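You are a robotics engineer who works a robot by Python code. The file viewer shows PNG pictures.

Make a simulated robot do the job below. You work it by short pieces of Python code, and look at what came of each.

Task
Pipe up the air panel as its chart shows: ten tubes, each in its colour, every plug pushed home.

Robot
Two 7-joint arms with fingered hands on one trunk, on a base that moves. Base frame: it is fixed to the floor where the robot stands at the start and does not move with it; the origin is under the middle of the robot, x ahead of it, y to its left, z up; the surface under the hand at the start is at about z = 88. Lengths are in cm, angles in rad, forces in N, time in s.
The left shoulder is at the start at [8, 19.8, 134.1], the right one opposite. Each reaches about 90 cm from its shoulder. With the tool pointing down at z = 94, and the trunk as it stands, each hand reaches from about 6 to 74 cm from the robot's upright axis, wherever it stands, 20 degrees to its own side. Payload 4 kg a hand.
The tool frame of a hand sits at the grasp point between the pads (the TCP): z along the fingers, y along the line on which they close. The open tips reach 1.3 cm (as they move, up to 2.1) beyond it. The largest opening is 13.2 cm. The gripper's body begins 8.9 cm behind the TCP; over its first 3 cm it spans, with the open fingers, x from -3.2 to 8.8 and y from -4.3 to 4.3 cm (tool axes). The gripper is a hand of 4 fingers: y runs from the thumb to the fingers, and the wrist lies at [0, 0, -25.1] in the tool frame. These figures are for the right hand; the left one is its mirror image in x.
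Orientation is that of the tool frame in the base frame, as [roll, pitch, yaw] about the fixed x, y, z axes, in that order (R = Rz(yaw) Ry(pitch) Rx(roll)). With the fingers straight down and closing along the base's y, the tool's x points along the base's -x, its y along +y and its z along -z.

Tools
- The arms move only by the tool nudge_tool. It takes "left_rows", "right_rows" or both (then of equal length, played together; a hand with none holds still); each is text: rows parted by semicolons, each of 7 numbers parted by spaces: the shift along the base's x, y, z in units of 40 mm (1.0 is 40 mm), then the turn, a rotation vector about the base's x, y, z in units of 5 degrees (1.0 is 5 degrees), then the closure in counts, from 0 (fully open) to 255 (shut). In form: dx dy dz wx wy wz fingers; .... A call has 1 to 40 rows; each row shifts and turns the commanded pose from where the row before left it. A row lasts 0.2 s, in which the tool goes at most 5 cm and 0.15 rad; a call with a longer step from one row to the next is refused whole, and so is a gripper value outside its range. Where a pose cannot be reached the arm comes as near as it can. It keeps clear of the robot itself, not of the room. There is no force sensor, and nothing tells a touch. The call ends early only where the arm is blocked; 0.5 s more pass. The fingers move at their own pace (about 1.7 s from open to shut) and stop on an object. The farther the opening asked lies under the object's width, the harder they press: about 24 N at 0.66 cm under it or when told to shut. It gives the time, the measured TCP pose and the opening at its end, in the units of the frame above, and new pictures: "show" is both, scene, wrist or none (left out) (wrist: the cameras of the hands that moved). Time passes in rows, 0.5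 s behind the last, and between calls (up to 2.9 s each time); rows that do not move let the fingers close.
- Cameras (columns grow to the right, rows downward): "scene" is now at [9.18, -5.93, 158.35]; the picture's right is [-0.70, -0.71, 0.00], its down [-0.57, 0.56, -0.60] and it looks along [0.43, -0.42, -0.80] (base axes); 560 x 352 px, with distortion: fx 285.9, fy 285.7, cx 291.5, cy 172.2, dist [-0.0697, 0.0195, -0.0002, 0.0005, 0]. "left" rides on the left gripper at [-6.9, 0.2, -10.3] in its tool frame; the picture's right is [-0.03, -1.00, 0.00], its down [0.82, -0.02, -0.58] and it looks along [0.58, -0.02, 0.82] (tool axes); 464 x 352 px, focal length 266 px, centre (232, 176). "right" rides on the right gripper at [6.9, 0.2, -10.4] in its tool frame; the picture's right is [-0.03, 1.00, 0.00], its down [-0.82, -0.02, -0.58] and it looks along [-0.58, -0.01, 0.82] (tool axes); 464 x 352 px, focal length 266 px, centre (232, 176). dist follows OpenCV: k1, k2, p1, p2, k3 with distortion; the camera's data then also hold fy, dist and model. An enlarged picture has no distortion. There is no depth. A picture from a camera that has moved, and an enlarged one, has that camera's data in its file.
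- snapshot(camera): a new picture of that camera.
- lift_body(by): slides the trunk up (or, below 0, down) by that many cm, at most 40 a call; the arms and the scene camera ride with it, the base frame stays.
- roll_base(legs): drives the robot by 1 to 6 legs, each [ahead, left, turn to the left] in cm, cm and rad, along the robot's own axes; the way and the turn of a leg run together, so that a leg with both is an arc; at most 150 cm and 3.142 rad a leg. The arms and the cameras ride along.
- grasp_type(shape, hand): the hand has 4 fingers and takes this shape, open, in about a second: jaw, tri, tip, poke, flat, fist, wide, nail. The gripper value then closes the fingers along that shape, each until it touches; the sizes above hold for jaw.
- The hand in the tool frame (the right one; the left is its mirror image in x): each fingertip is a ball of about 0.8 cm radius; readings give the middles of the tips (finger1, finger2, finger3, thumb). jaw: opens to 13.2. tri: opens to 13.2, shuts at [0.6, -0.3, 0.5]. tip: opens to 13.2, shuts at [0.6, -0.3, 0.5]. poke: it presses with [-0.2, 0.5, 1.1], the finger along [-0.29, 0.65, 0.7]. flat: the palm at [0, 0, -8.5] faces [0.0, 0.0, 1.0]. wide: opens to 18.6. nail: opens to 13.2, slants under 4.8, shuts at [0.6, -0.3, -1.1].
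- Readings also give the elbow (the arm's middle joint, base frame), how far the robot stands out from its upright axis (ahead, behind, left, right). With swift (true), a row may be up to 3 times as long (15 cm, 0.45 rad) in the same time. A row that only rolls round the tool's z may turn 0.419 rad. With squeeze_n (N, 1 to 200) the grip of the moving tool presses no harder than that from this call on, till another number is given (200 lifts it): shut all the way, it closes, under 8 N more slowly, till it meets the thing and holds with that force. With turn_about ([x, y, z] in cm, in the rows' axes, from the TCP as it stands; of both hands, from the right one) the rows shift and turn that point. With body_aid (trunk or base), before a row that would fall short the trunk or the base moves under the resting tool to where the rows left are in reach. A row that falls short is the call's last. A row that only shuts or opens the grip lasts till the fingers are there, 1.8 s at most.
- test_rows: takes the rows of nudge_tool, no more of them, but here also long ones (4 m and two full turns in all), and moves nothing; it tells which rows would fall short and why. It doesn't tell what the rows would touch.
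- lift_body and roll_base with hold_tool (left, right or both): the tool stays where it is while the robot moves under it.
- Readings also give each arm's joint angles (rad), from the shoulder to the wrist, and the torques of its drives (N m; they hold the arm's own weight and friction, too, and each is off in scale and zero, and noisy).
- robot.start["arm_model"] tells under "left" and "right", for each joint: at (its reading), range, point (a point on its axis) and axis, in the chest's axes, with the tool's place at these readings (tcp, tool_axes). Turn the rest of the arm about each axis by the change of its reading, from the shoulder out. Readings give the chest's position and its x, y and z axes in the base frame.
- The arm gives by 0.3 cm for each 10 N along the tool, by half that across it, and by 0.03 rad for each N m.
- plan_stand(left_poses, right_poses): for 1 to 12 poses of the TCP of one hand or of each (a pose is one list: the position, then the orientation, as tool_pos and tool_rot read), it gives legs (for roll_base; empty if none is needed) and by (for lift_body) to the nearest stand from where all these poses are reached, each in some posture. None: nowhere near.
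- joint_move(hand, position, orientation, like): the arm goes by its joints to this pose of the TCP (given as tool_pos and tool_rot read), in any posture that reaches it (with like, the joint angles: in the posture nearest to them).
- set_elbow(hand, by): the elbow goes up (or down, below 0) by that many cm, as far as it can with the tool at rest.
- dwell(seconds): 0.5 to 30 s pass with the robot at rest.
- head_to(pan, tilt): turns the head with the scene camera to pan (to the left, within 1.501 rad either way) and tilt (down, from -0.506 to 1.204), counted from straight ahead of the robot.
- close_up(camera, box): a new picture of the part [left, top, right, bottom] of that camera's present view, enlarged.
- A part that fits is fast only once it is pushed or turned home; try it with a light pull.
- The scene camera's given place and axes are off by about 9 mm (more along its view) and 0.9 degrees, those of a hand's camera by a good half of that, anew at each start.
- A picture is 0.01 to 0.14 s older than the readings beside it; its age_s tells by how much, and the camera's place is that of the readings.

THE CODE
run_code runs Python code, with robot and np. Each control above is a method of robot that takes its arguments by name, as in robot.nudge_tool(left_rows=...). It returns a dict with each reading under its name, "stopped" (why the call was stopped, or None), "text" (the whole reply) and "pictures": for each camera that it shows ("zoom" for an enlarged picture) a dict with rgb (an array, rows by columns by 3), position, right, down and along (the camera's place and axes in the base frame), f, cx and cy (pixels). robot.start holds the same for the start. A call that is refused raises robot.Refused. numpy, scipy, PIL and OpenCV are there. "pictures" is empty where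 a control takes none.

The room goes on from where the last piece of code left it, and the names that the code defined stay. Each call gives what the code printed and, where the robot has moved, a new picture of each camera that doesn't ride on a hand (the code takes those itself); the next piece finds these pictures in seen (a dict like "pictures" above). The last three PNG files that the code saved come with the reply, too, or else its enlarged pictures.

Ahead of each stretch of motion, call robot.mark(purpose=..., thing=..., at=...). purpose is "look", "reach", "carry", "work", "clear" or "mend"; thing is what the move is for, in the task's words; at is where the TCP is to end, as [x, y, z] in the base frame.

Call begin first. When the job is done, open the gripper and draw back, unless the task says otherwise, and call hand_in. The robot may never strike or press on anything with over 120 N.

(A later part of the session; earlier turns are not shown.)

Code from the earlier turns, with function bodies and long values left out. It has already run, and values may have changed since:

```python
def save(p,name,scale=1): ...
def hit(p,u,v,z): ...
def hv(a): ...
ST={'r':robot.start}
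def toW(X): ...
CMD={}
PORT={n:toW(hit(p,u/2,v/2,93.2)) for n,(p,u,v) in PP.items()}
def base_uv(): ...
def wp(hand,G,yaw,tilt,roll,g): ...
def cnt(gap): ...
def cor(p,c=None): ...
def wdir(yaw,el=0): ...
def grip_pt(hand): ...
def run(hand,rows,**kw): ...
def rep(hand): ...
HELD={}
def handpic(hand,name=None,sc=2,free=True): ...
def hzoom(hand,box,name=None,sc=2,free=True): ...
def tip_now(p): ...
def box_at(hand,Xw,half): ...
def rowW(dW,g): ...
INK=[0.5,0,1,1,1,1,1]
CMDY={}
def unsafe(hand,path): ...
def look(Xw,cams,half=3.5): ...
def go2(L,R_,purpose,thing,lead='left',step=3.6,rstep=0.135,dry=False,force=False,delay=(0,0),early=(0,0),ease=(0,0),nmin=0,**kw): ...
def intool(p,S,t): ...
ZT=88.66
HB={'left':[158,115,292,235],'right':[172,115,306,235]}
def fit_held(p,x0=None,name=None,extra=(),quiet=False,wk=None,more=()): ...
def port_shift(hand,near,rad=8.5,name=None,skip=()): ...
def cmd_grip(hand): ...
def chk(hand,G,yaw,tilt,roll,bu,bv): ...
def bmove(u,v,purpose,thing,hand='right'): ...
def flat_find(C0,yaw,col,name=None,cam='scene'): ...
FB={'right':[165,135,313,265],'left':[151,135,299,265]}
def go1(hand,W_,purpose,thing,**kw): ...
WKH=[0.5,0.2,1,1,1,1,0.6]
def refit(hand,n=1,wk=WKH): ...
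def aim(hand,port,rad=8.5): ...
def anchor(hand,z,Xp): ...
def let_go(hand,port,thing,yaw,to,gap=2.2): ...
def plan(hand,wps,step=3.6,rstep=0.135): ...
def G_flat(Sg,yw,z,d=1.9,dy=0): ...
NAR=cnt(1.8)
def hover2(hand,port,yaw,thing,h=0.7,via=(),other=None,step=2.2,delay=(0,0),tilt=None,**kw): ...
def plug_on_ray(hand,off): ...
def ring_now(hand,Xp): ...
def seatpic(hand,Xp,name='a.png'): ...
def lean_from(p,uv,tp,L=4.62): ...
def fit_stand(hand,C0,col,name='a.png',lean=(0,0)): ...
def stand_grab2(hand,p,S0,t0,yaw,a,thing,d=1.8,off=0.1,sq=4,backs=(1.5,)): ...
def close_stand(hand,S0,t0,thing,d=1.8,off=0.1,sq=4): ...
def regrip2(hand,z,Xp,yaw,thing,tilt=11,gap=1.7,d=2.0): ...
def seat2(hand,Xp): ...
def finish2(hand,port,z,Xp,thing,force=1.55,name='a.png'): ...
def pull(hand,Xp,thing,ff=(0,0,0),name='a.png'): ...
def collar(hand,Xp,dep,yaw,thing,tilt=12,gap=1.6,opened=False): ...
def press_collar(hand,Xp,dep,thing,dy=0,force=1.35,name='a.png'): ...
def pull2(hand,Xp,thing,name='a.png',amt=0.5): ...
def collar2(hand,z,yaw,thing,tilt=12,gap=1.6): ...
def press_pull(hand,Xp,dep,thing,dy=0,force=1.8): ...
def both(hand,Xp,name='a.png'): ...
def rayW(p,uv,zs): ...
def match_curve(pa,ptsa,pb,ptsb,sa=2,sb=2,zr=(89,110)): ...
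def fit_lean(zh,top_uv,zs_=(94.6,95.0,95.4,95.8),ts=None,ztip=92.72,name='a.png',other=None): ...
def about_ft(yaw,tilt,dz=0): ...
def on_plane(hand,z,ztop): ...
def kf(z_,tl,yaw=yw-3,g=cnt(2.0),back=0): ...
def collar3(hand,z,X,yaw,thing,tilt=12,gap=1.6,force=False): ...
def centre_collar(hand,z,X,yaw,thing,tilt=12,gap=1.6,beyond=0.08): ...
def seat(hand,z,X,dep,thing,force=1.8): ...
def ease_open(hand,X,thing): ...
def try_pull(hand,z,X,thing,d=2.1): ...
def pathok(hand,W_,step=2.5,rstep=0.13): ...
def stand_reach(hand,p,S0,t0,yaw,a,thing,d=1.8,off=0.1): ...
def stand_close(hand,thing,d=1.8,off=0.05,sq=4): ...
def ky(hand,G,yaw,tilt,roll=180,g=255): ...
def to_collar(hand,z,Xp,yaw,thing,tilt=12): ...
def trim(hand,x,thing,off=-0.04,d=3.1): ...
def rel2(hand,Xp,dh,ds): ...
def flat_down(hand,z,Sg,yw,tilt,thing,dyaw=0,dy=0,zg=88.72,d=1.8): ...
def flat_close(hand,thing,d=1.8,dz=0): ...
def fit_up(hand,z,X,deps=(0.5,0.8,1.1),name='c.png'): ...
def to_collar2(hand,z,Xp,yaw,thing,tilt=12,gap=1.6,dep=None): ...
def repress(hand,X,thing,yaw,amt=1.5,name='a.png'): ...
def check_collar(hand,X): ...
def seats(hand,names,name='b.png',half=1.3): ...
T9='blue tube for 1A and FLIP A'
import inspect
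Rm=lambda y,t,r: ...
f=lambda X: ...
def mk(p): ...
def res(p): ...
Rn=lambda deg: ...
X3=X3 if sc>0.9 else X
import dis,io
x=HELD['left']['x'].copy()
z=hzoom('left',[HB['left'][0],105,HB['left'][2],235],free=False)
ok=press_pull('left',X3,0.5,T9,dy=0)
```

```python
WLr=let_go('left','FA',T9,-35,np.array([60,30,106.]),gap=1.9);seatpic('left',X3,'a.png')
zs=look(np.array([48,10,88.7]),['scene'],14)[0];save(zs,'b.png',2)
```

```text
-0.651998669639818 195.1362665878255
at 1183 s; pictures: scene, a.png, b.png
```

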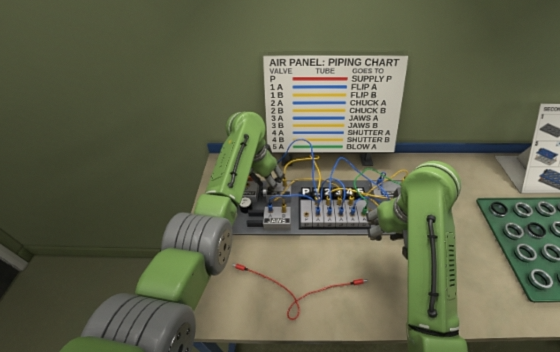

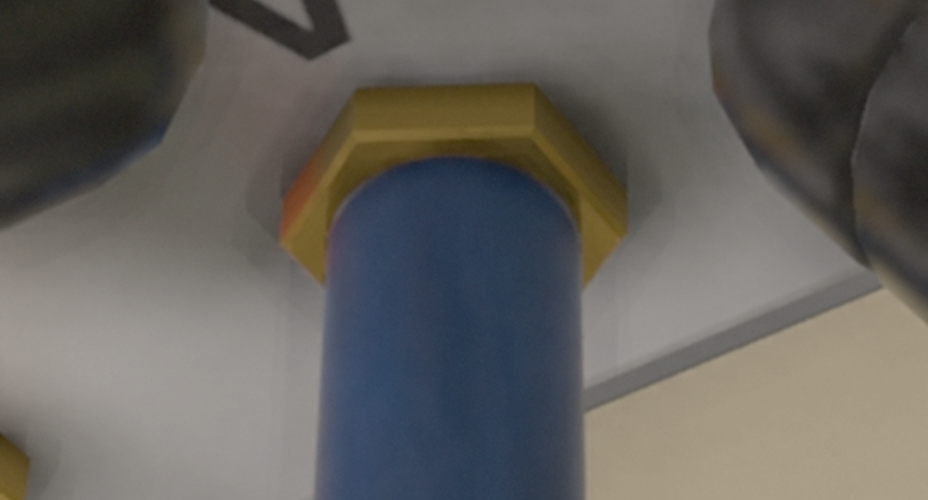

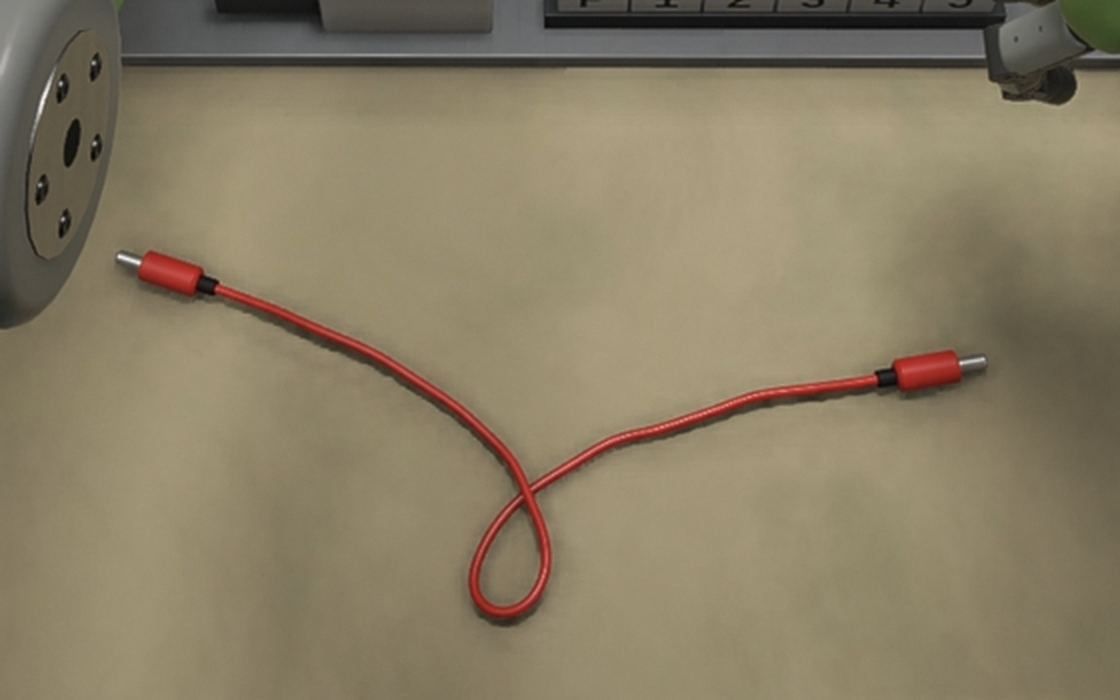

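```python
T10='red tube from P to SUPPLY P'
q=cor(zs);pl=[(217,289),(300,322),(375,355),(460,412),(510,460),(530,495),(546,545),(540,590),(508,613),(478,595),(477,555),(505,512),(530,492),(610,443),(680,422),(760,396),(876,380)]
P_=np.array([toW(hit(q,a/2,b/2,88.25)) for a,b in pl]);print('len',np.linalg.norm(np.diff(P_,axis=0),axis=1).sum())
C=toW(hit(q,170/2,273/2,ZT));Sg,yw=flat_find(C,70,'r','a.png');print(Sg,yw)
for tl in (65,69): print(chk('right',G_flat(Sg,yw,88.8,1.8),yw,tl,0,*base_uv()[:2]),chk('right',G_flat(Sg,yw,91,1.8),yw,tl,0,*base_uv()[:2]))
g=cmd_grip('left')
WL=[wp('left',g-1.4*wdir(-35)+[0,0,1.2],-35,14,180,cnt(1.9)),wp('left',g-5*wdir(-35)+[0,0,5],-35,15,180,cnt(1.9)),wp('left',[66,30,108],-35,17,180,cnt(2.1)),wp('left',[57,39,105],-40,18,180,cnt(2.1))]
WR=[wp('right',[53,2,104],35,42,100,NAR),wp('right',[50,16,98],60,62,30,NAR),wp('right',G_flat(Sg,yw,91,1.8),yw,68,0,NAR)]
print(pathok('left',WL),pathok('right',WR))
go2(WL,WR,'reach',T10,lead='right',step=2.6,rstep=0.12,early=(6,0),dry=True)
```

```text
len 42.32670832423993
plug [51.17 26.56 88.66] yaw 71.4 res 0.010
[51.59 27.79 88.66] 71.43741108652144
(True, array([ 48.,   4.,  11.,  18., 107.,  51.])) (True, array([ 47.,   3.,  11.,  19., 107.,  52.]))
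(True, array([ 49.,   3.,  11.,  19., 107.,  50.])) (True, array([ 48.,   3.,  11.,  19., 107.,  52.]))
(False, 16, 'Dmax 61 outmin 14.7 bend 116') (True, 23, 'Dmax 47 outmin -4.5 bend 110')
rows 25 hand gap [29. 26. 24. 24. 23. 22. 20. 16. 14. 14.] min 14.1 tcp dist [38. 34. 31. 30. 29. 28. 25. 21. 19. 19.]
left False D,out,ex,ey,ez,bend
 [[ 61.  28.  36.  16. 124.  72.]
 [ 52.  23.  31.  18. 117.  98.]
 [ 44.  19.  27.  22. 114. 113.]
 [ 40.  15.  22.  25. 111. 116.]
 [ 40.  15.  22.  25. 111. 116.]
 [ 40.  15.  22.  25. 111. 116.]]
right True D,out,ex,ey,ez,bend
 [[ 34.   9.  17.  20. 108. 111.]
 [ 29.   2.  10.  20. 107.  93.]
 [ 30.  -3.   5.  20. 107.  76.]
 [ 36.  -4.   4.  20. 107.  61.]
 [ 47.   3.  11.  19. 107.  52.]
 [ 47.   3.  11.  19. 107.  52.]]
at 1183 s; pictures: a.png
```

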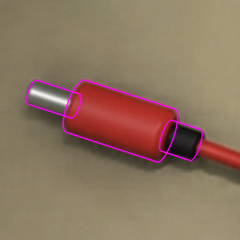

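```python
for bu,bv in [(4.5,6),(4.5,2),(4.5,-2),(0,13),(0,6),(-3,13)]:
    print((bu,bv),'pick',chk('right',G_flat(Sg,yw,88.8,1.8),yw,68,0,bu,bv),'up',chk('right',[56,bv,134.5],73,134,5,bu,bv)[0],'P',chk('right',PORT['P']+[0,0,3],-27,20,180,bu,bv),'SUP',chk('left',PORT['SUP']+[0,0,4],-20,15,180,bu,bv))
```

```text
(4.5, 6) pick (True, array([ 51.,   7.,  13.,  16., 107.,  41.])) up False P (False, array([ 54.,  21.,  26.,   9., 116.,  87.])) SUP (False, array([ 59.,  27.,  35.,  22., 124.,  71.]))
(4.5, 2) pick (True, array([ 53.,   9.,  15.,  15., 108.,  35.])) up False P (False, array([ 56.,  23.,  27.,   7., 118.,  84.])) SUP (False, array([ 60.,  28.,  35.,  24., 124.,  71.]))
(4.5, -2) pick (True, array([ 54.,  12.,  17.,  12., 109.,  31.])) up False P (False, array([ 59.,  26.,  28.,   4., 121.,  79.])) SUP (False, array([ 61.,  28.,  35.,  26., 124.,  72.]))
(0, 13) pick (False, array([ 52.,   8.,  15.,  17., 108.,  52.])) up False P (False, array([ 55.,  22.,  28.,  11., 116.,  83.])) SUP (True, array([ 64.,  31.,  39.,  18., 124.,  71.]))
(0, 6) pick (False, array([ 54.,  11.,  17.,  15., 109.,  43.])) up False P (False, array([ 58.,  25.,  30.,   8., 120.,  78.])) SUP (True, array([ 64.,  32.,  39.,  22., 124.,  72.]))
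(-3, 13) pick (False, array([ 54.,  11.,  18.,  17., 109.,  53.])) up False P (False, array([ 58.,  25.,  31.,  11., 120.,  76.])) SUP (True, array([ 67.,  33.,  41.,  18., 129.,  61.]))
at 1183 s; pictures: none, as the robot has not moved
```

```python
for bu,bv in [(1,13),(1,10),(1.5,13),(1.5,9),(2,15),(0.5,12),(1,16)]:
    print((bu,bv),'pick',chk('right',G_flat(Sg,yw,88.8,1.8),yw,68,0,bu,bv),chk('right',G_flat(Sg,yw,91,1.8),yw,68,0,bu,bv)[0],'SUP',chk('left',PORT['SUP']+[0,0,4],-20,15,180,bu,bv),chk('left',PORT['SUP']+[0,0,3],-10,16,180,bu,bv)[1][0])
```

```text
(1, 13) pick (False, array([ 51.,   7.,  14.,  18., 107.,  52.])) False SUP (False, array([ 63.,  31.,  38.,  18., 124.,  71.])) 62.0
(1, 10) pick (False, array([ 52.,   8.,  15.,  17., 108.,  48.])) False SUP (False, array([ 63.,  30.,  38.,  20., 124.,  71.])) 62.0
(1.5, 13) pick (False, array([ 51.,   7.,  14.,  18., 107.,  52.])) False SUP (False, array([ 62.,  30.,  38.,  18., 124.,  71.])) 62.0
(1.5, 9) pick (False, array([ 52.,   8.,  15.,  17., 108.,  46.])) True SUP (False, array([ 62.,  30.,  38.,  20., 124.,  71.])) 62.0
(2, 15) pick (False, array([ 50.,   5.,  13.,  18., 107.,  54.])) True SUP (False, array([ 62.,  30.,  37.,  17., 124.,  71.])) 62.0
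(0.5, 12) pick (False, array([ 52.,   8.,  15.,  17., 108.,  51.])) False SUP (False, array([ 63.,  31.,  39.,  19., 124.,  71.])) 63.0
(1, 16) pick (False, array([ 51.,   6.,  14.,  18., 107.,  56.])) False SUP (False, array([ 63.,  31.,  38.,  17., 124.,  71.])) 63.0
at 1183 s; pictures: none, as the robot has not moved
```

```python
WL=[wp('left',g-1.4*wdir(-35)+[0,0,1.2],-35,14,180,cnt(1.9)),wp('left',g-5*wdir(-35)+[0,0,5],-35,15,180,cnt(1.9)),wp('left',[68,29,107],-35,17,180,cnt(2.1)),wp('left',[61,39,104],-40,18,180,cnt(2.1))]
print(pathok('left',WL))
r=go1('left',WL,'clear',T9,step=2.4)
if r:
    bmove(1.0,11.5,'reach',T10,'right');print(base_uv())
    Sg,yw=flat_find(C,70,'r');print(Sg,yw,cmd_grip('right'),CMDY)
    WR=[wp('right',[56,3,104],35,42,100,NAR),wp('right',[54,19,98],58,62,30,NAR),wp('right',G_flat(Sg,yw,91,1.8),yw,68,0,NAR)]
    print(pathok('right',WR))
    zs=look(np.array([72,14,95]),['scene'],12)[0];save(zs,'b.png',2)
```

```text
(False, 15, 'Dmax 61 outmin 16.9 bend 111')
left t 1186.0 grip [ 60.95  38.99 103.99] ytr [-40.8  17.6 179. ] gap 1.99 meas-cmd [-0.05 -0.02  0.  ] tq [-0.17, 12.48, 11.07, 5.09, 0.37, 0.16, 0.08]
base [  0.65  11.35 135.83] [10.33, -13.64, -0.427]
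[  0.65  11.35 135.83]
plug [51.1  26.52 88.66] yaw 71.2 res 0.010
[51.52 27.75 88.66] 71.20314361764068 [ 51.04 -11.54 104.23] {'right': [0, 18, 180], 'left': [-40, 18, 180]}
(True, 23, 'Dmax 50 outmin 3.8 bend 111')
at 1187 s; pictures: scene, b.png
```

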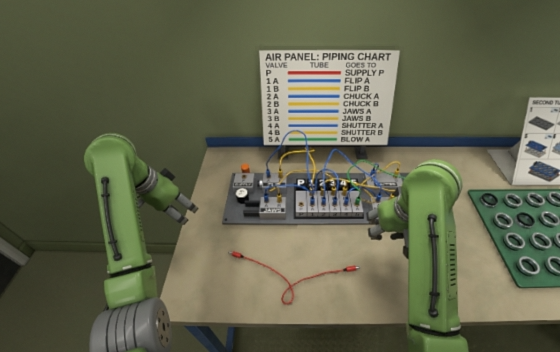

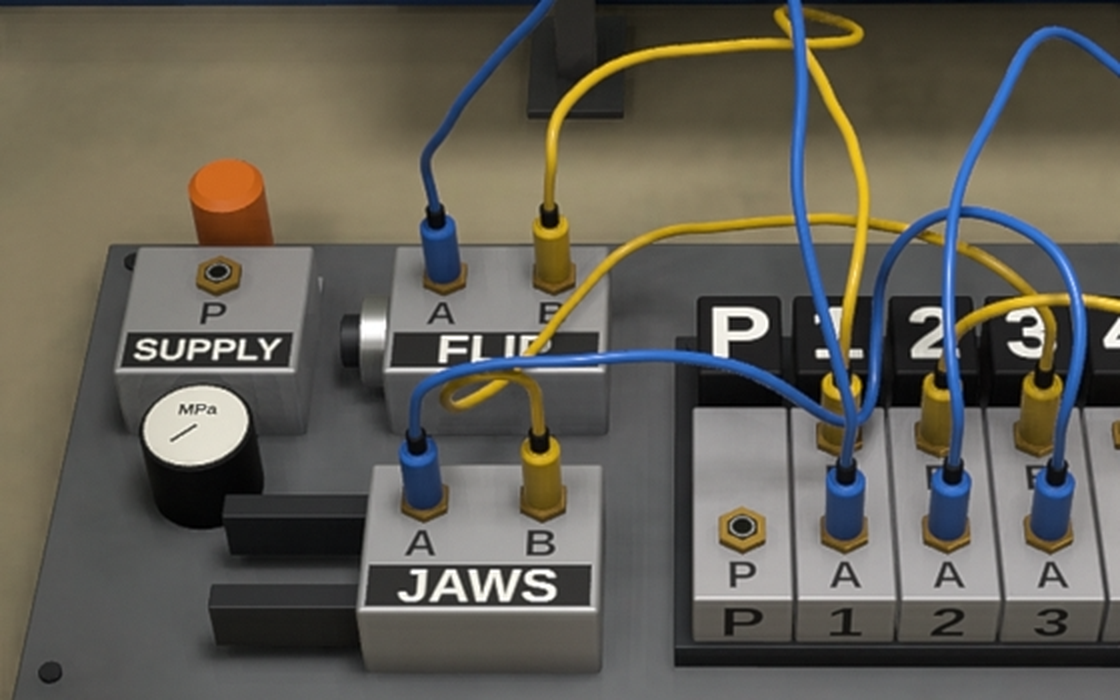

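```python
cands=[[wp('right',[55,6,103],25,30,120,NAR),wp('right',[54,21,97],55,52,45,NAR)],
       [wp('right',[56,8,102],25,28,120,NAR),wp('right',[54,23,96],58,50,40,NAR)],
       [wp('right',[55,10,101],20,26,110,NAR),wp('right',[53,24,95.5],55,50,35,NAR)],
       [wp('right',[56,15,100],30,35,85,NAR)]]
for c in cands:
    WR=c+[wp('right',G_flat(Sg,yw,91,1.8),yw,67,0,NAR)];print(pathok('right',WR))
```

```text
(True, 24, 'Dmax 50 outmin 6.5 bend 112')
(True, 25, 'Dmax 50 outmin 7.2 bend 112')
(True, 24, 'Dmax 50 outmin 6.6 bend 112')
(True, 24, 'Dmax 50 outmin 6.4 bend 112')
at 1187 s; pictures: none, as the robot has not moved
```

```python
WR=cands[1]+[wp('right',G_flat(Sg,yw,91,1.8),yw,67,0,NAR)];pth=plan('right',WR,2.5,0.13);b,s_=unsafe('right',pth);print(np.c_[s_.round(1),np.hypot(s_[:,2],s_[:,3]).round(1)])
print(chk('right',G_flat(Sg,yw,88.8,1.8),yw,68,0,*base_uv()[:2]),ST['r']['right_elbow'] if 'right_elbow' in ST['r'] else [k for k in ST['r']])
```

```text
[[ 34.5  10.1  17.8  20.4 108.1 112.1  27. ]
 [ 35.   10.3  18.   19.8 108.2 111.   26.8]
 [ 35.6  10.6  18.3  19.3 108.3 109.5  26.6]
 [ 36.2  10.9  18.5  18.7 108.4 107.7  26.3]
 [ 36.8  11.1  18.7  18.1 108.5 105.7  26. ]
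 [ 37.4  11.2  18.7  17.6 108.6 103.4  25.7]
 [ 38.   11.4  18.7  17.1 108.6 100.8  25.4]
 [ 38.6  11.4  18.6  16.6 108.6  98.1  25. ]
 [ 39.1  11.3  18.4  16.2 108.6  95.1  24.6]
 [ 39.5  11.1  18.1  15.9 108.5  91.9  24.1]
 [ 39.8  10.8  17.7  15.7 108.4  88.4  23.7]
 [ 40.3  10.4  17.2  15.6 108.2  84.5  23.2]
 [ 40.7  10.   16.8  15.6 108.1  80.5  22.9]
 [ 41.3   9.7  16.4  15.6 108.   76.4  22.6]
 [ 41.8   9.4  16.1  15.6 107.9  72.5  22.5]
 [ 42.5   9.1  15.8  15.7 107.8  68.7  22.3]
 [ 43.2   8.8  15.6  15.9 107.7  65.1  22.3]
 [ 43.9   8.5  15.4  16.1 107.6  61.8  22.2]
 [ 44.7   8.2  15.1  16.3 107.5  58.9  22.2]
 [ 45.5   7.8  14.9  16.5 107.4  56.2  22.2]
 [ 46.4   7.6  14.6  16.8 107.3  53.9  22.3]
 [ 47.4   7.3  14.5  17.  107.3  52.1  22.3]
 [ 48.6   7.2  14.4  17.1 107.2  51.1  22.4]
 [ 49.6   7.2  14.4  17.2 107.2  50.9  22.4]
 [ 50.1   7.2  14.4  17.3 107.2  51.1  22.5]]
(False, array([ 52.,   8.,  15.,  17., 107.,  49.])) [13.12, -37.46, 114.95]
at 1187 s; pictures: none, as the robot has not moved
```

```python
WR=[wp('right',[56,8,102],25,28,120,NAR),wp('right',[55,23.5,96],58,50,40,NAR),wp('right',G_flat(Sg,yw,91,1.8),yw,68,0,NAR)];print(pathok('right',WR))
r=go1('right',WR,'reach',T10,step=2.6,rstep=0.13)
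if r:
    z=hzoom('right',box_at('right',Sg-wdir(yw),3.8));fit_held(z,intool(z,Sg,wdir(yw)),'a.png');S,t=on_plane('right',z,ZT-0.28);print(S,t,np.degrees(np.arctan2(t[1],t[0])))
```

```text
(False, 25, 'Dmax 50 outmin 7.1 bend 112')
right t 1192.8 grip [51.28 26.04 90.73] ytr [71.2 68.1 -0.2] gap 1.84 meas-cmd [ 0.35 -0.01 -0.27] tq [-0.08, 10.39, 12.21, 6.37, 0.82, 0.39, 0.02]
in tool: d 1.61 off 2.08 y -0.31 a 22.0 b -0.2
right held: d 1.65 off 2.33 y -0.24 a 23.2 b -0.1 q 0.81
in tool: d 1.54 off 2.14 y -0.23 a 23.2 b -0.1
[51.58 27.7  88.63] [0.32 0.95 0.02] 71.16953800073661
at 1193 s; pictures: scene, a.png
```

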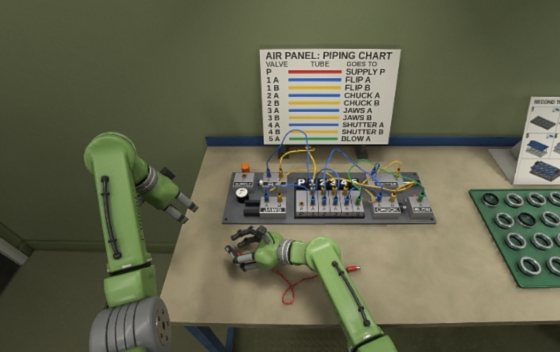

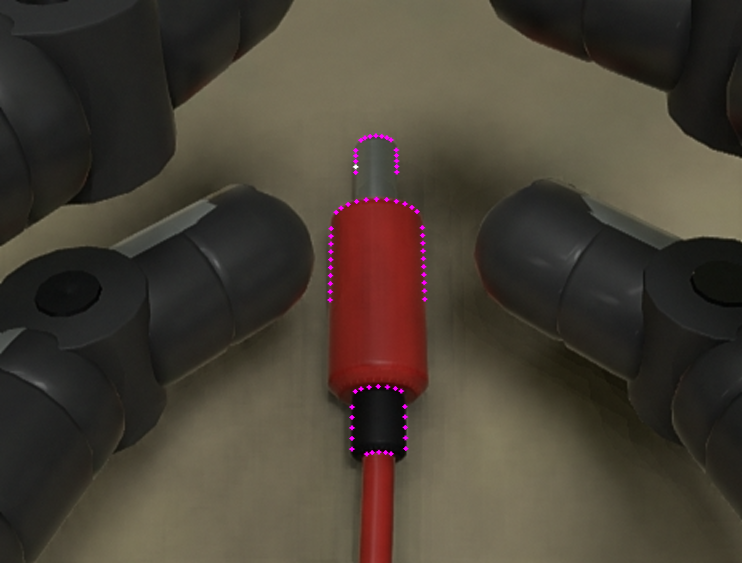

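```python
Sg=np.r_[S[:2],ZT];yw=71.2
z=flat_down('right',z,Sg,yw,70,T10,d=1.85)
```

```text
right t 1193.9 grip [51.01 25.95 88.88] ytr [71.3 70.1  0.1] gap 1.84 meas-cmd [ 0.02 -0.    0.16] tq [-0.12, 9.72, 11.08, 6.32, 0.82, 0.26, 0.0]
in tool: d 1.81 off 0.17 y -0.02 a 19.9 b -0.0
right held: d 1.84 off 0.30 y -0.01 a 20.4 b -0.1 q 0.84
F [0.9 0.7 0.2] [[-1.8, 1.64, 0.56], [-1.72, -1.66, 0.54]]
in tool: d 1.76 off 0.20 y -0.01 a 20.4 b -0.1
at 1194 s; pictures: scene, a.png
```

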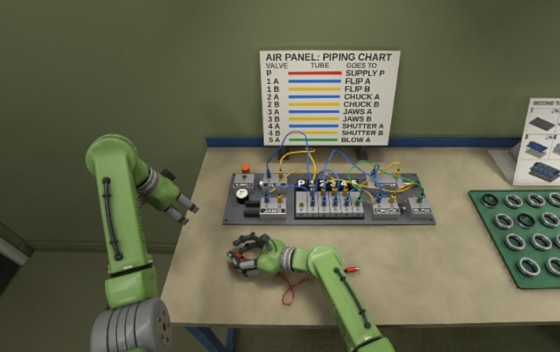

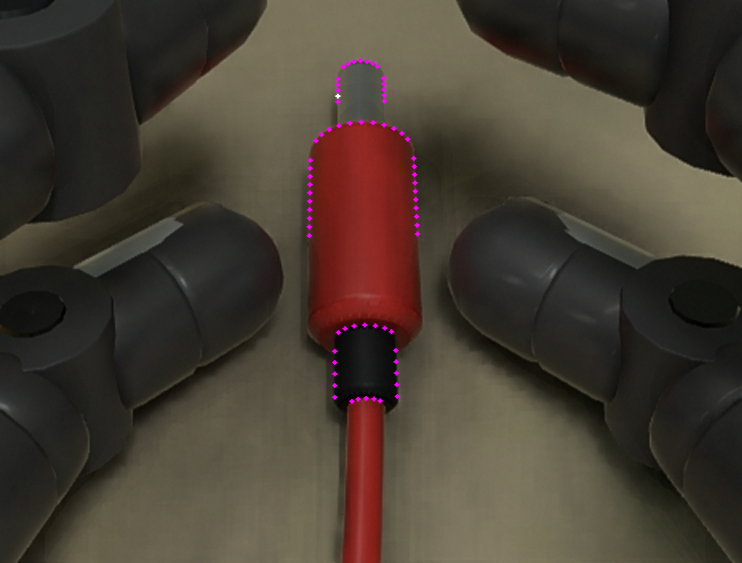

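```python
print(flat_close('right',T10,d=1.8,dz=-0.22));rep('right')
WR=[wp('right',[51.2,25.7,91],71,72,0,255),wp('right',[54,20,110],72,98,0,255),wp('right',[56,14,127],73,125,5,255),wp('right',[56.5,13,137.2],73,134,5,255),wp('right',[56.5,13,134.6],73,134,5,255)]
print(pathok('right',WR))
```

```text
right held: d 1.83 off 0.20 y -0.12 a 19.7 b 1.3 q 0.80
[[-1.82, 1.13, 0.43], [-1.82, -1.42, 0.53]]
in tool: d 1.74 off 0.08 y -0.12 a 19.7 b 1.3
True
right t 1195.4 grip [51.09 25.97 88.79] ytr [71.  70.2  0.1] gap 0.0 meas-cmd [0.12 0.04 0.29] tq [0.36, 7.68, 9.49, 5.25, 0.04, 0.21, -0.06]
(False, 24, 'Dmax 52 outmin 5.9 bend 70')
at 1195 s; pictures: scene, a.png
```

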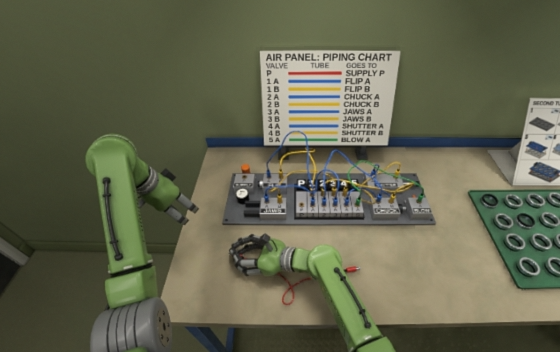

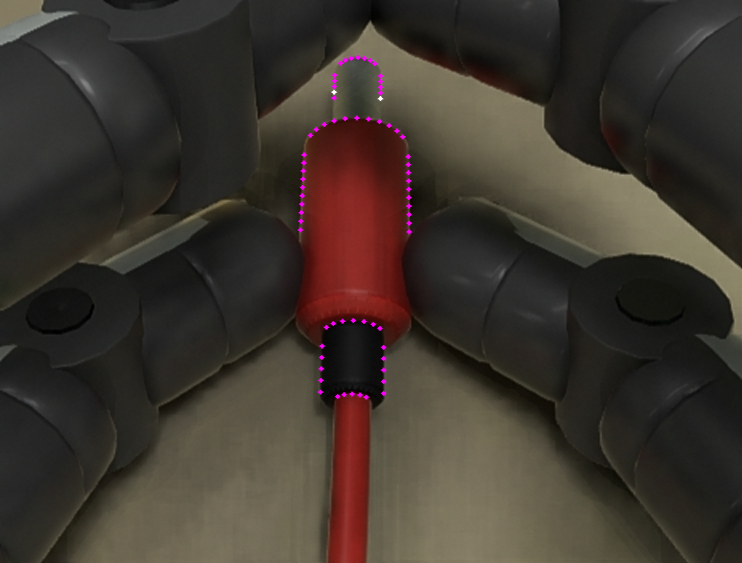

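```python
WR=[wp('right',[51.2,25.7,91],71,72,0,255),wp('right',[54,21,110],72,98,0,255),wp('right',[56,14,127],73,125,5,255),wp('right',[56.5,13,135.0],73,134,5,255)]
r=go1('right',WR,'carry',T10,step=2.8,ease=(0,2))
if r:
    print(ST['r']['right_fingertips'][1:3])
    z=hzoom('right',FB['right'],free=False);fit_held(z,HELD['right']['x'],'b.png',wk=[1,1,0.6,1,1,1,1])
    zs=look(np.array([52,8,90]),['scene'],9)[0];save(zs,'c.png',2)
```

```text
right t 1202.6 grip [ 56.6   12.98 135.11] ytr [ 72.9 134.    4.9] gap 0.0 meas-cmd [ 0.1  -0.02  0.11] tq [0.2, 11.9, 12.75, 6.28, 0.71, 0.25, 0.11]
[[-1.82, 1.13, 0.43], [-1.84, -1.26, 0.64]]
right held: d 1.83 off 0.26 y -0.07 a 23.9 b 0.9 q 0.78
at 1203 s; pictures: scene, b.png, c.png
```

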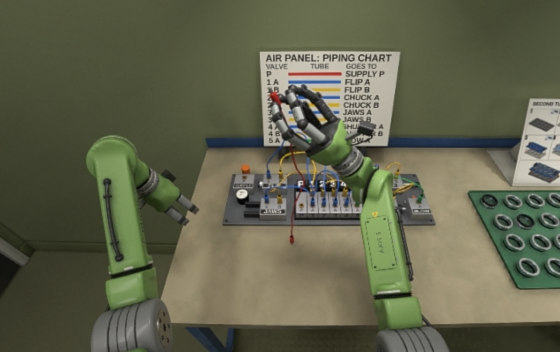

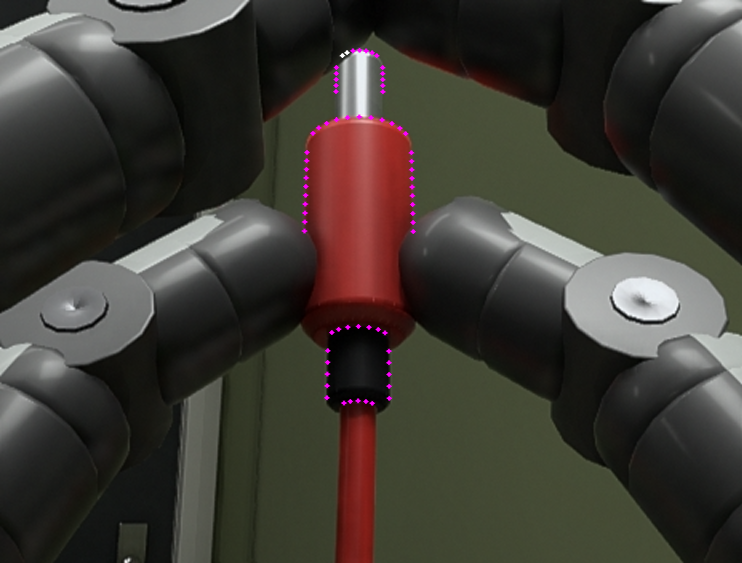

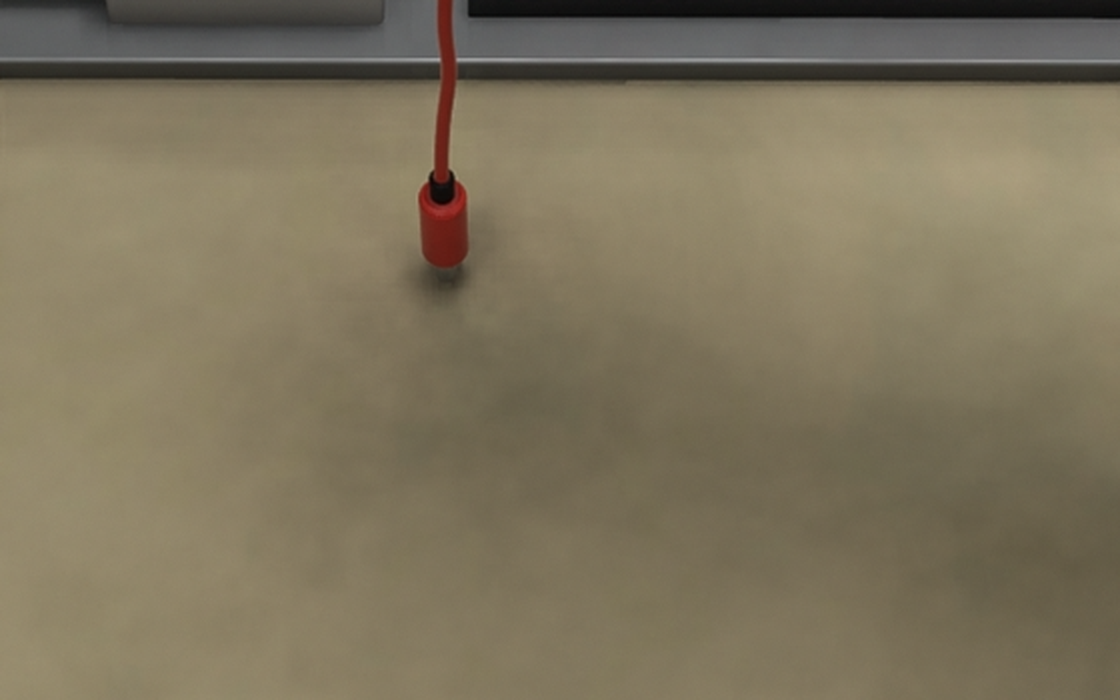

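```python
q=cor(zs);tipb=toW(hit(q,446/2,280/2,88.05));C0=toW(hit(q,444/2,225/2,90.6));print(tipb,C0)
WL=[wp('left',[53,24,98],-48,16,180,cnt(2.1)),wp('left',np.r_[(C0-4.2*wdir(-50))[:2],92.2],-50,15,180,cnt(2.1))]
print(pathok('left',WL))
r=go1('left',WL,'reach',T10,step=2.8)
if r: z,S0,t0=fit_stand('left',C0,'r',lean=(0,0))
```

```text
[55.05 10.97 88.05] [55.25 11.   90.6 ]
(False, 13, 'Dmax 44 outmin 9.9 bend 111')
left t 1205.7 grip [52.93 14.32 91.97] ytr [-49.7  15.  180.1] gap 1.99 meas-cmd [ 0.38  0.1  -0.23] tq [0.88, 9.58, 9.97, 5.82, 0.39, 0.28, 0.0]
shoulder [55.58 10.8  89.24] axis [-0.06  0.01 -1.  ] lean 3 q 0.84
at 1206 s; pictures: scene, a.png
```

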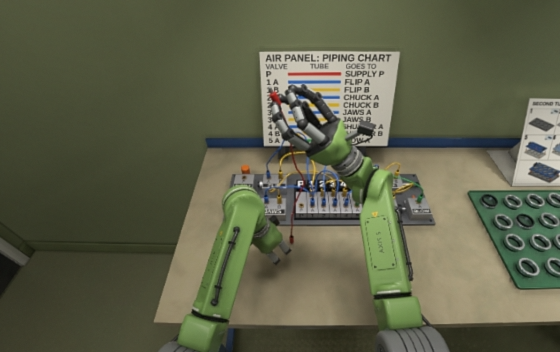

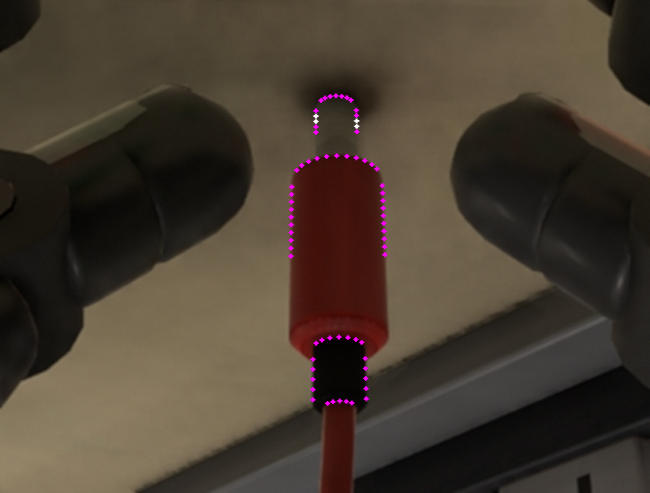

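```python
o=toW(cor(z)['position']);S0=o+(S0-o)*(89.33-o[2])/(S0[2]-o[2]);print(S0)
z=stand_reach('left',z,S0,t0,-50,16,T10)
```

```text
[55.5  10.89 89.33]
left t 1207.5 grip [55.45 11.01 91.04] ytr [-60.3  13.5 169.5] gap 1.99 meas-cmd [-0.1   0.06 -0.09] tq [0.32, 12.22, 10.65, 6.14, 0.31, 0.26, -0.01]
in tool: d 1.74 off 0.15 y 0.04 a 15.9 b -0.2
left held: d 1.94 off 0.17 y 0.07 a 15.8 b -0.2 q 0.92
in tool: d 1.76 off -0.05 y 0.07 a 15.8 b -0.2
at 1207 s; pictures: scene, a.png
```

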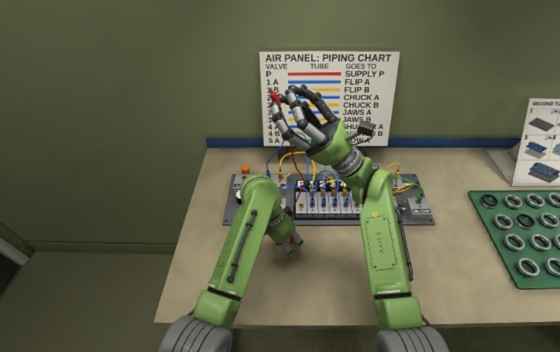

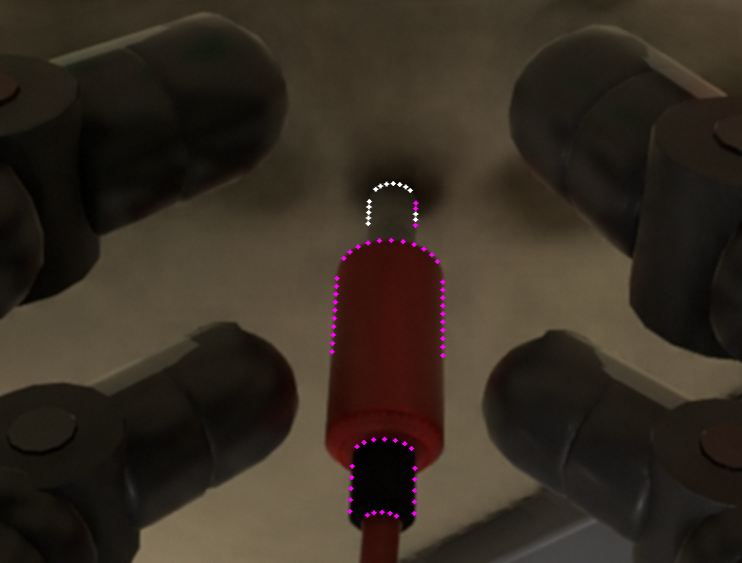

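```python
print(stand_close('left',T10,off=-0.02))
WL=[wp('left',[56.5,15,96],-50,15,175,255),wp('left',[60,25,103],-30,15,180,255),wp('left',[63,29,105],-15,15,180,255)]
WR=[wp('right',[57,8,127],68,105,35,255),wp('right',[57,5,116],48,65,115,255),wp('right',[58,6,106],-12,23,180,255)]
print(pathok('left',WL),pathok('right',WR))
go2(WL,WR,'carry',T10,lead='right',step=2.5,rstep=0.12,early=(12,0),dry=True)
```

```text
left held: d 1.99 off 0.17 y 0.03 a 16.3 b 0.6 q 0.92
[[1.77, 1.22, 0.52], [1.83, -1.23, 0.45]]
in tool: d 1.79 off -0.07 y 0.03 a 16.3 b 0.6
True
(False, 12, 'Dmax 48 outmin 14.1 bend 106') (False, 29, 'Dmax 45 outmin 7.0 bend 105')
rows 31 hand gap [ 8.  9. 10. 12. 14. 17. 18. 18. 17. 16. 14. 14.] min 8.4 tcp dist [44. 38. 33. 29. 28. 27. 27. 26. 25. 24. 24. 24.]
left False D,out,ex,ey,ez,bend
 [[ 49.  14.  21.  16. 110.  90.]
 [ 45.  15.  22.  17. 111. 100.]
 [ 45.  18.  25.  19. 113. 106.]
 [ 47.  19.  27.  20. 114. 105.]
 [ 47.  19.  27.  20. 114. 105.]
 [ 47.  19.  27.  20. 114. 105.]]
right False D,out,ex,ey,ez,bend
 [[ 45.  12.  20.  19. 110.  64.]
 [ 41.  11.  18.  22. 109.  74.]
 [ 37.   9.  16.  21. 108.  78.]
 [ 32.   7.  15.  20. 108.  81.]
 [ 39.  14.  20.  14. 110. 100.]
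 [ 42.  16.  22.  13. 112. 105.]]
at 1209 s; pictures: scene, a.png
```

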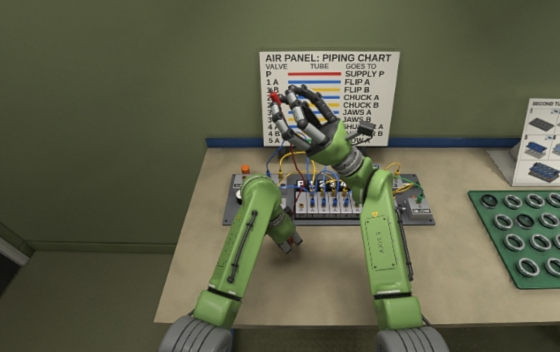

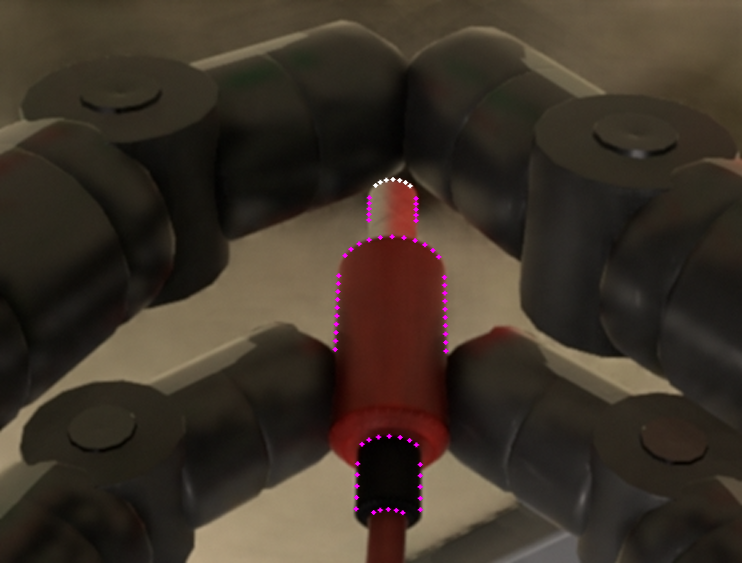

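```python
r=go2(WL,WR,'carry',T10,lead='right',step=2.5,rstep=0.12,early=(12,0))
if r:
    print(ST['r']['left_fingertips'][1:3],ST['r']['right_fingertips'][1:3])
    p=robot.snapshot(camera='scene')['pictures']['scene'];save(p,'a.png',2)
    z=hzoom('left',[HB['left'][0]-4,112,HB['left'][2]+4,250],free=False);fit_held(z,HELD['left']['x'],'b.png',wk=WKH)
    z=hzoom('right',[HB['right'][0]-4,112,HB['right'][2]+4,250],free=False);fit_held(z,HELD['right']['x'],'c.png',wk=WKH)
```

```text
left t 1216.3 grip [ 62.97  28.86 104.88] ytr [-16.8  14.8 178.4] gap 0.32 meas-cmd [-0.03 -0.13 -0.12] tq [0.12, 13.62, 11.83, 5.22, 0.27, 0.18, 0.03]
right t 1216.3 grip [ 57.88   5.98 106.07] ytr [-12.2  22.9 180.4] gap 0.0 meas-cmd [-0.12 -0.02  0.07] tq [-0.21, 12.87, 12.07, 5.68, -0.24, 0.14, 0.01]
[[1.77, 1.22, 0.52], [1.83, -1.28, 0.63]] [[-1.82, 1.13, 0.43], [-1.78, -1.19, 0.59]]
left held: d 1.94 off 0.09 y 0.05 a 19.9 b -0.9 q 0.82
right held: d 1.89 off 0.46 y -0.06 a 28.1 b 1.3 q 0.83
at 1217 s; pictures: scene, a.png, b.png, c.png
```

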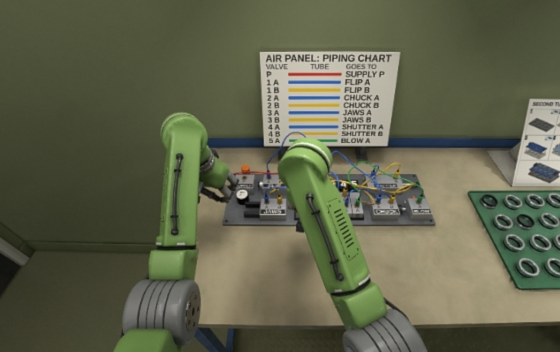

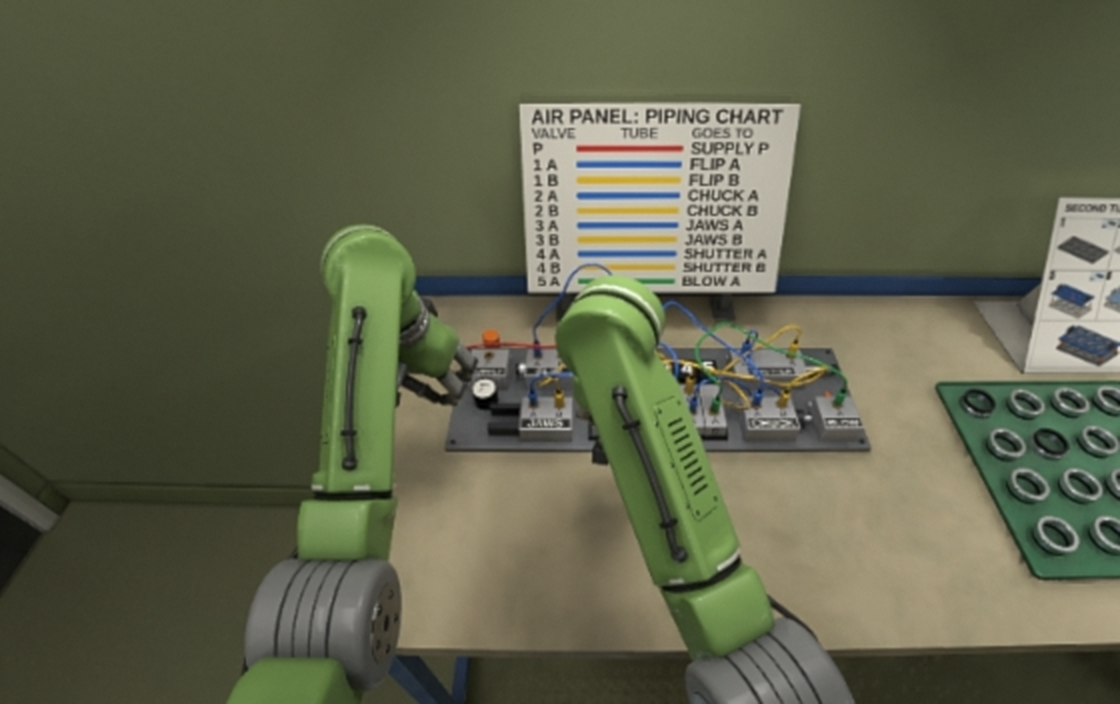

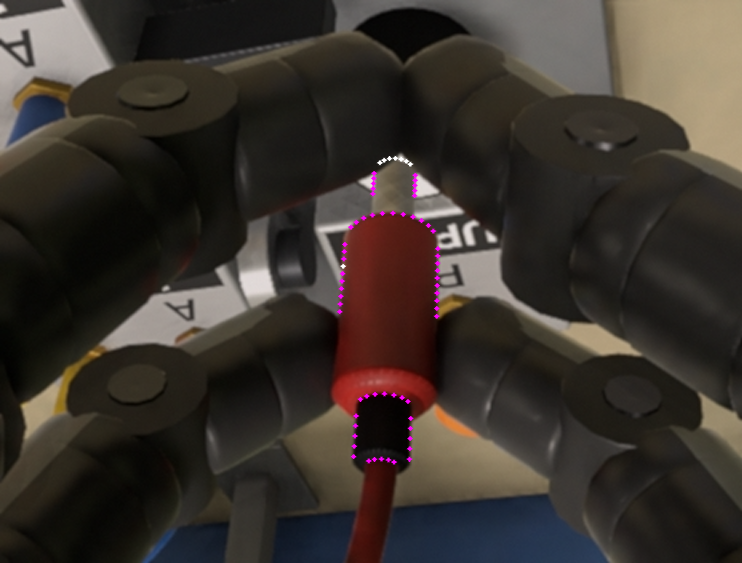

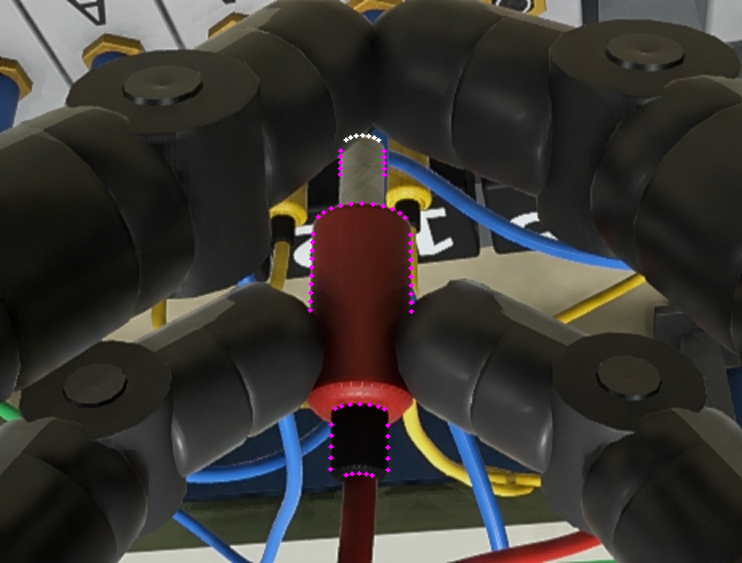

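```python
handpic('right','a.png',2,free=False);handpic('left','b.png',2,free=False)
z=refit('right');sh,p_=port_shift('right','P',rad=8.5);print(sh)
```

```text
right held: d 1.89 off 0.45 y -0.07 a 28.1 b 1.3 q 0.84
[('P', array([-0.03,  0.14]))]
[-0.03  0.14  0.  ]
at 1217 s; pictures: a.png, b.png
```

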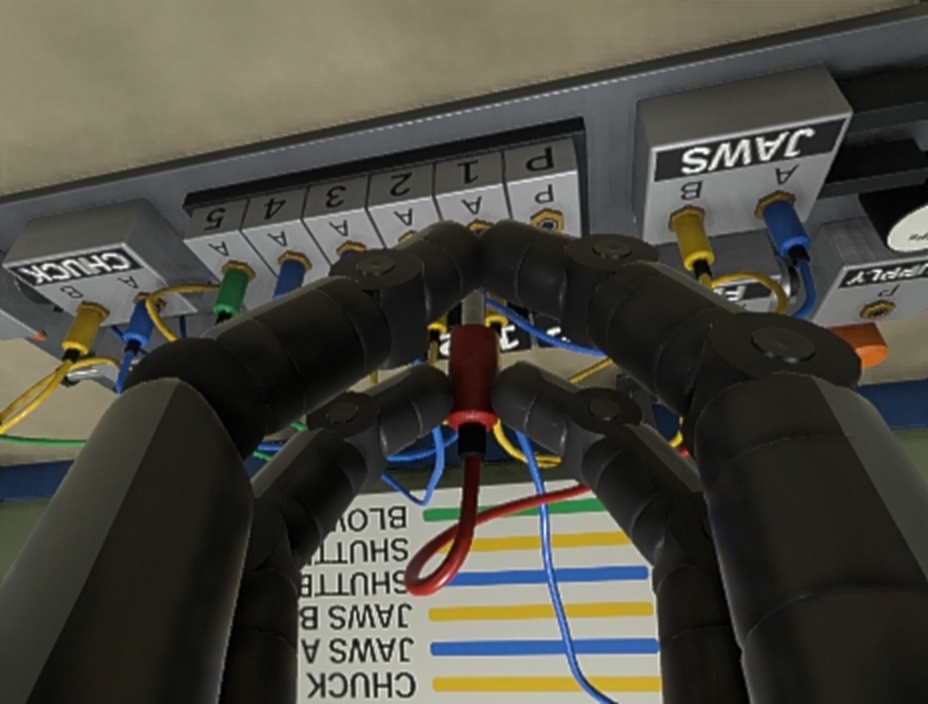

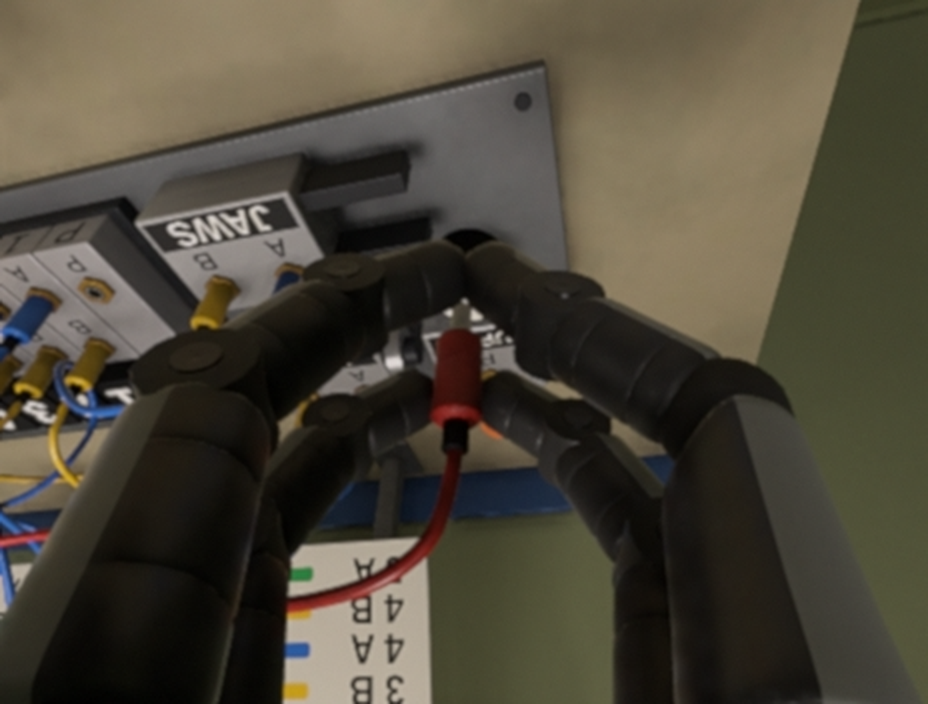

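```python
plug_on_ray('right',0.35)
r=hover2('right','P',-27,T10,h=0.6,via=[(62,9.5,101)],step=2.0)
if r:
    print(ST['r']['right_fingertips'][1:3])
    Xp,tip,t,ok=aim('right','P');both('right',Xp,'a.png');handpic('right','b.png',2,free=False)
```

```text
right t 1219.0 grip [65.39  8.22 96.85] ytr [-30.2  28.  183. ] gap 0.0 meas-cmd [-0.07  0.02  0.01] tq [-0.11, 16.35, 13.09, 6.37, -0.43, 0.04, -0.11]
[[-1.82, 1.13, 0.43], [-1.78, -1.19, 0.59]]
right held: d 1.80 off 0.25 y -0.06 a 25.4 b 1.4 q 0.78
[]
tip-port [-0.07  0.01  0.63] axis [ 0.04 -0.02 -1.  ] NO PORT SEEN
at 1219 s; pictures: scene, a.png, b.png
```

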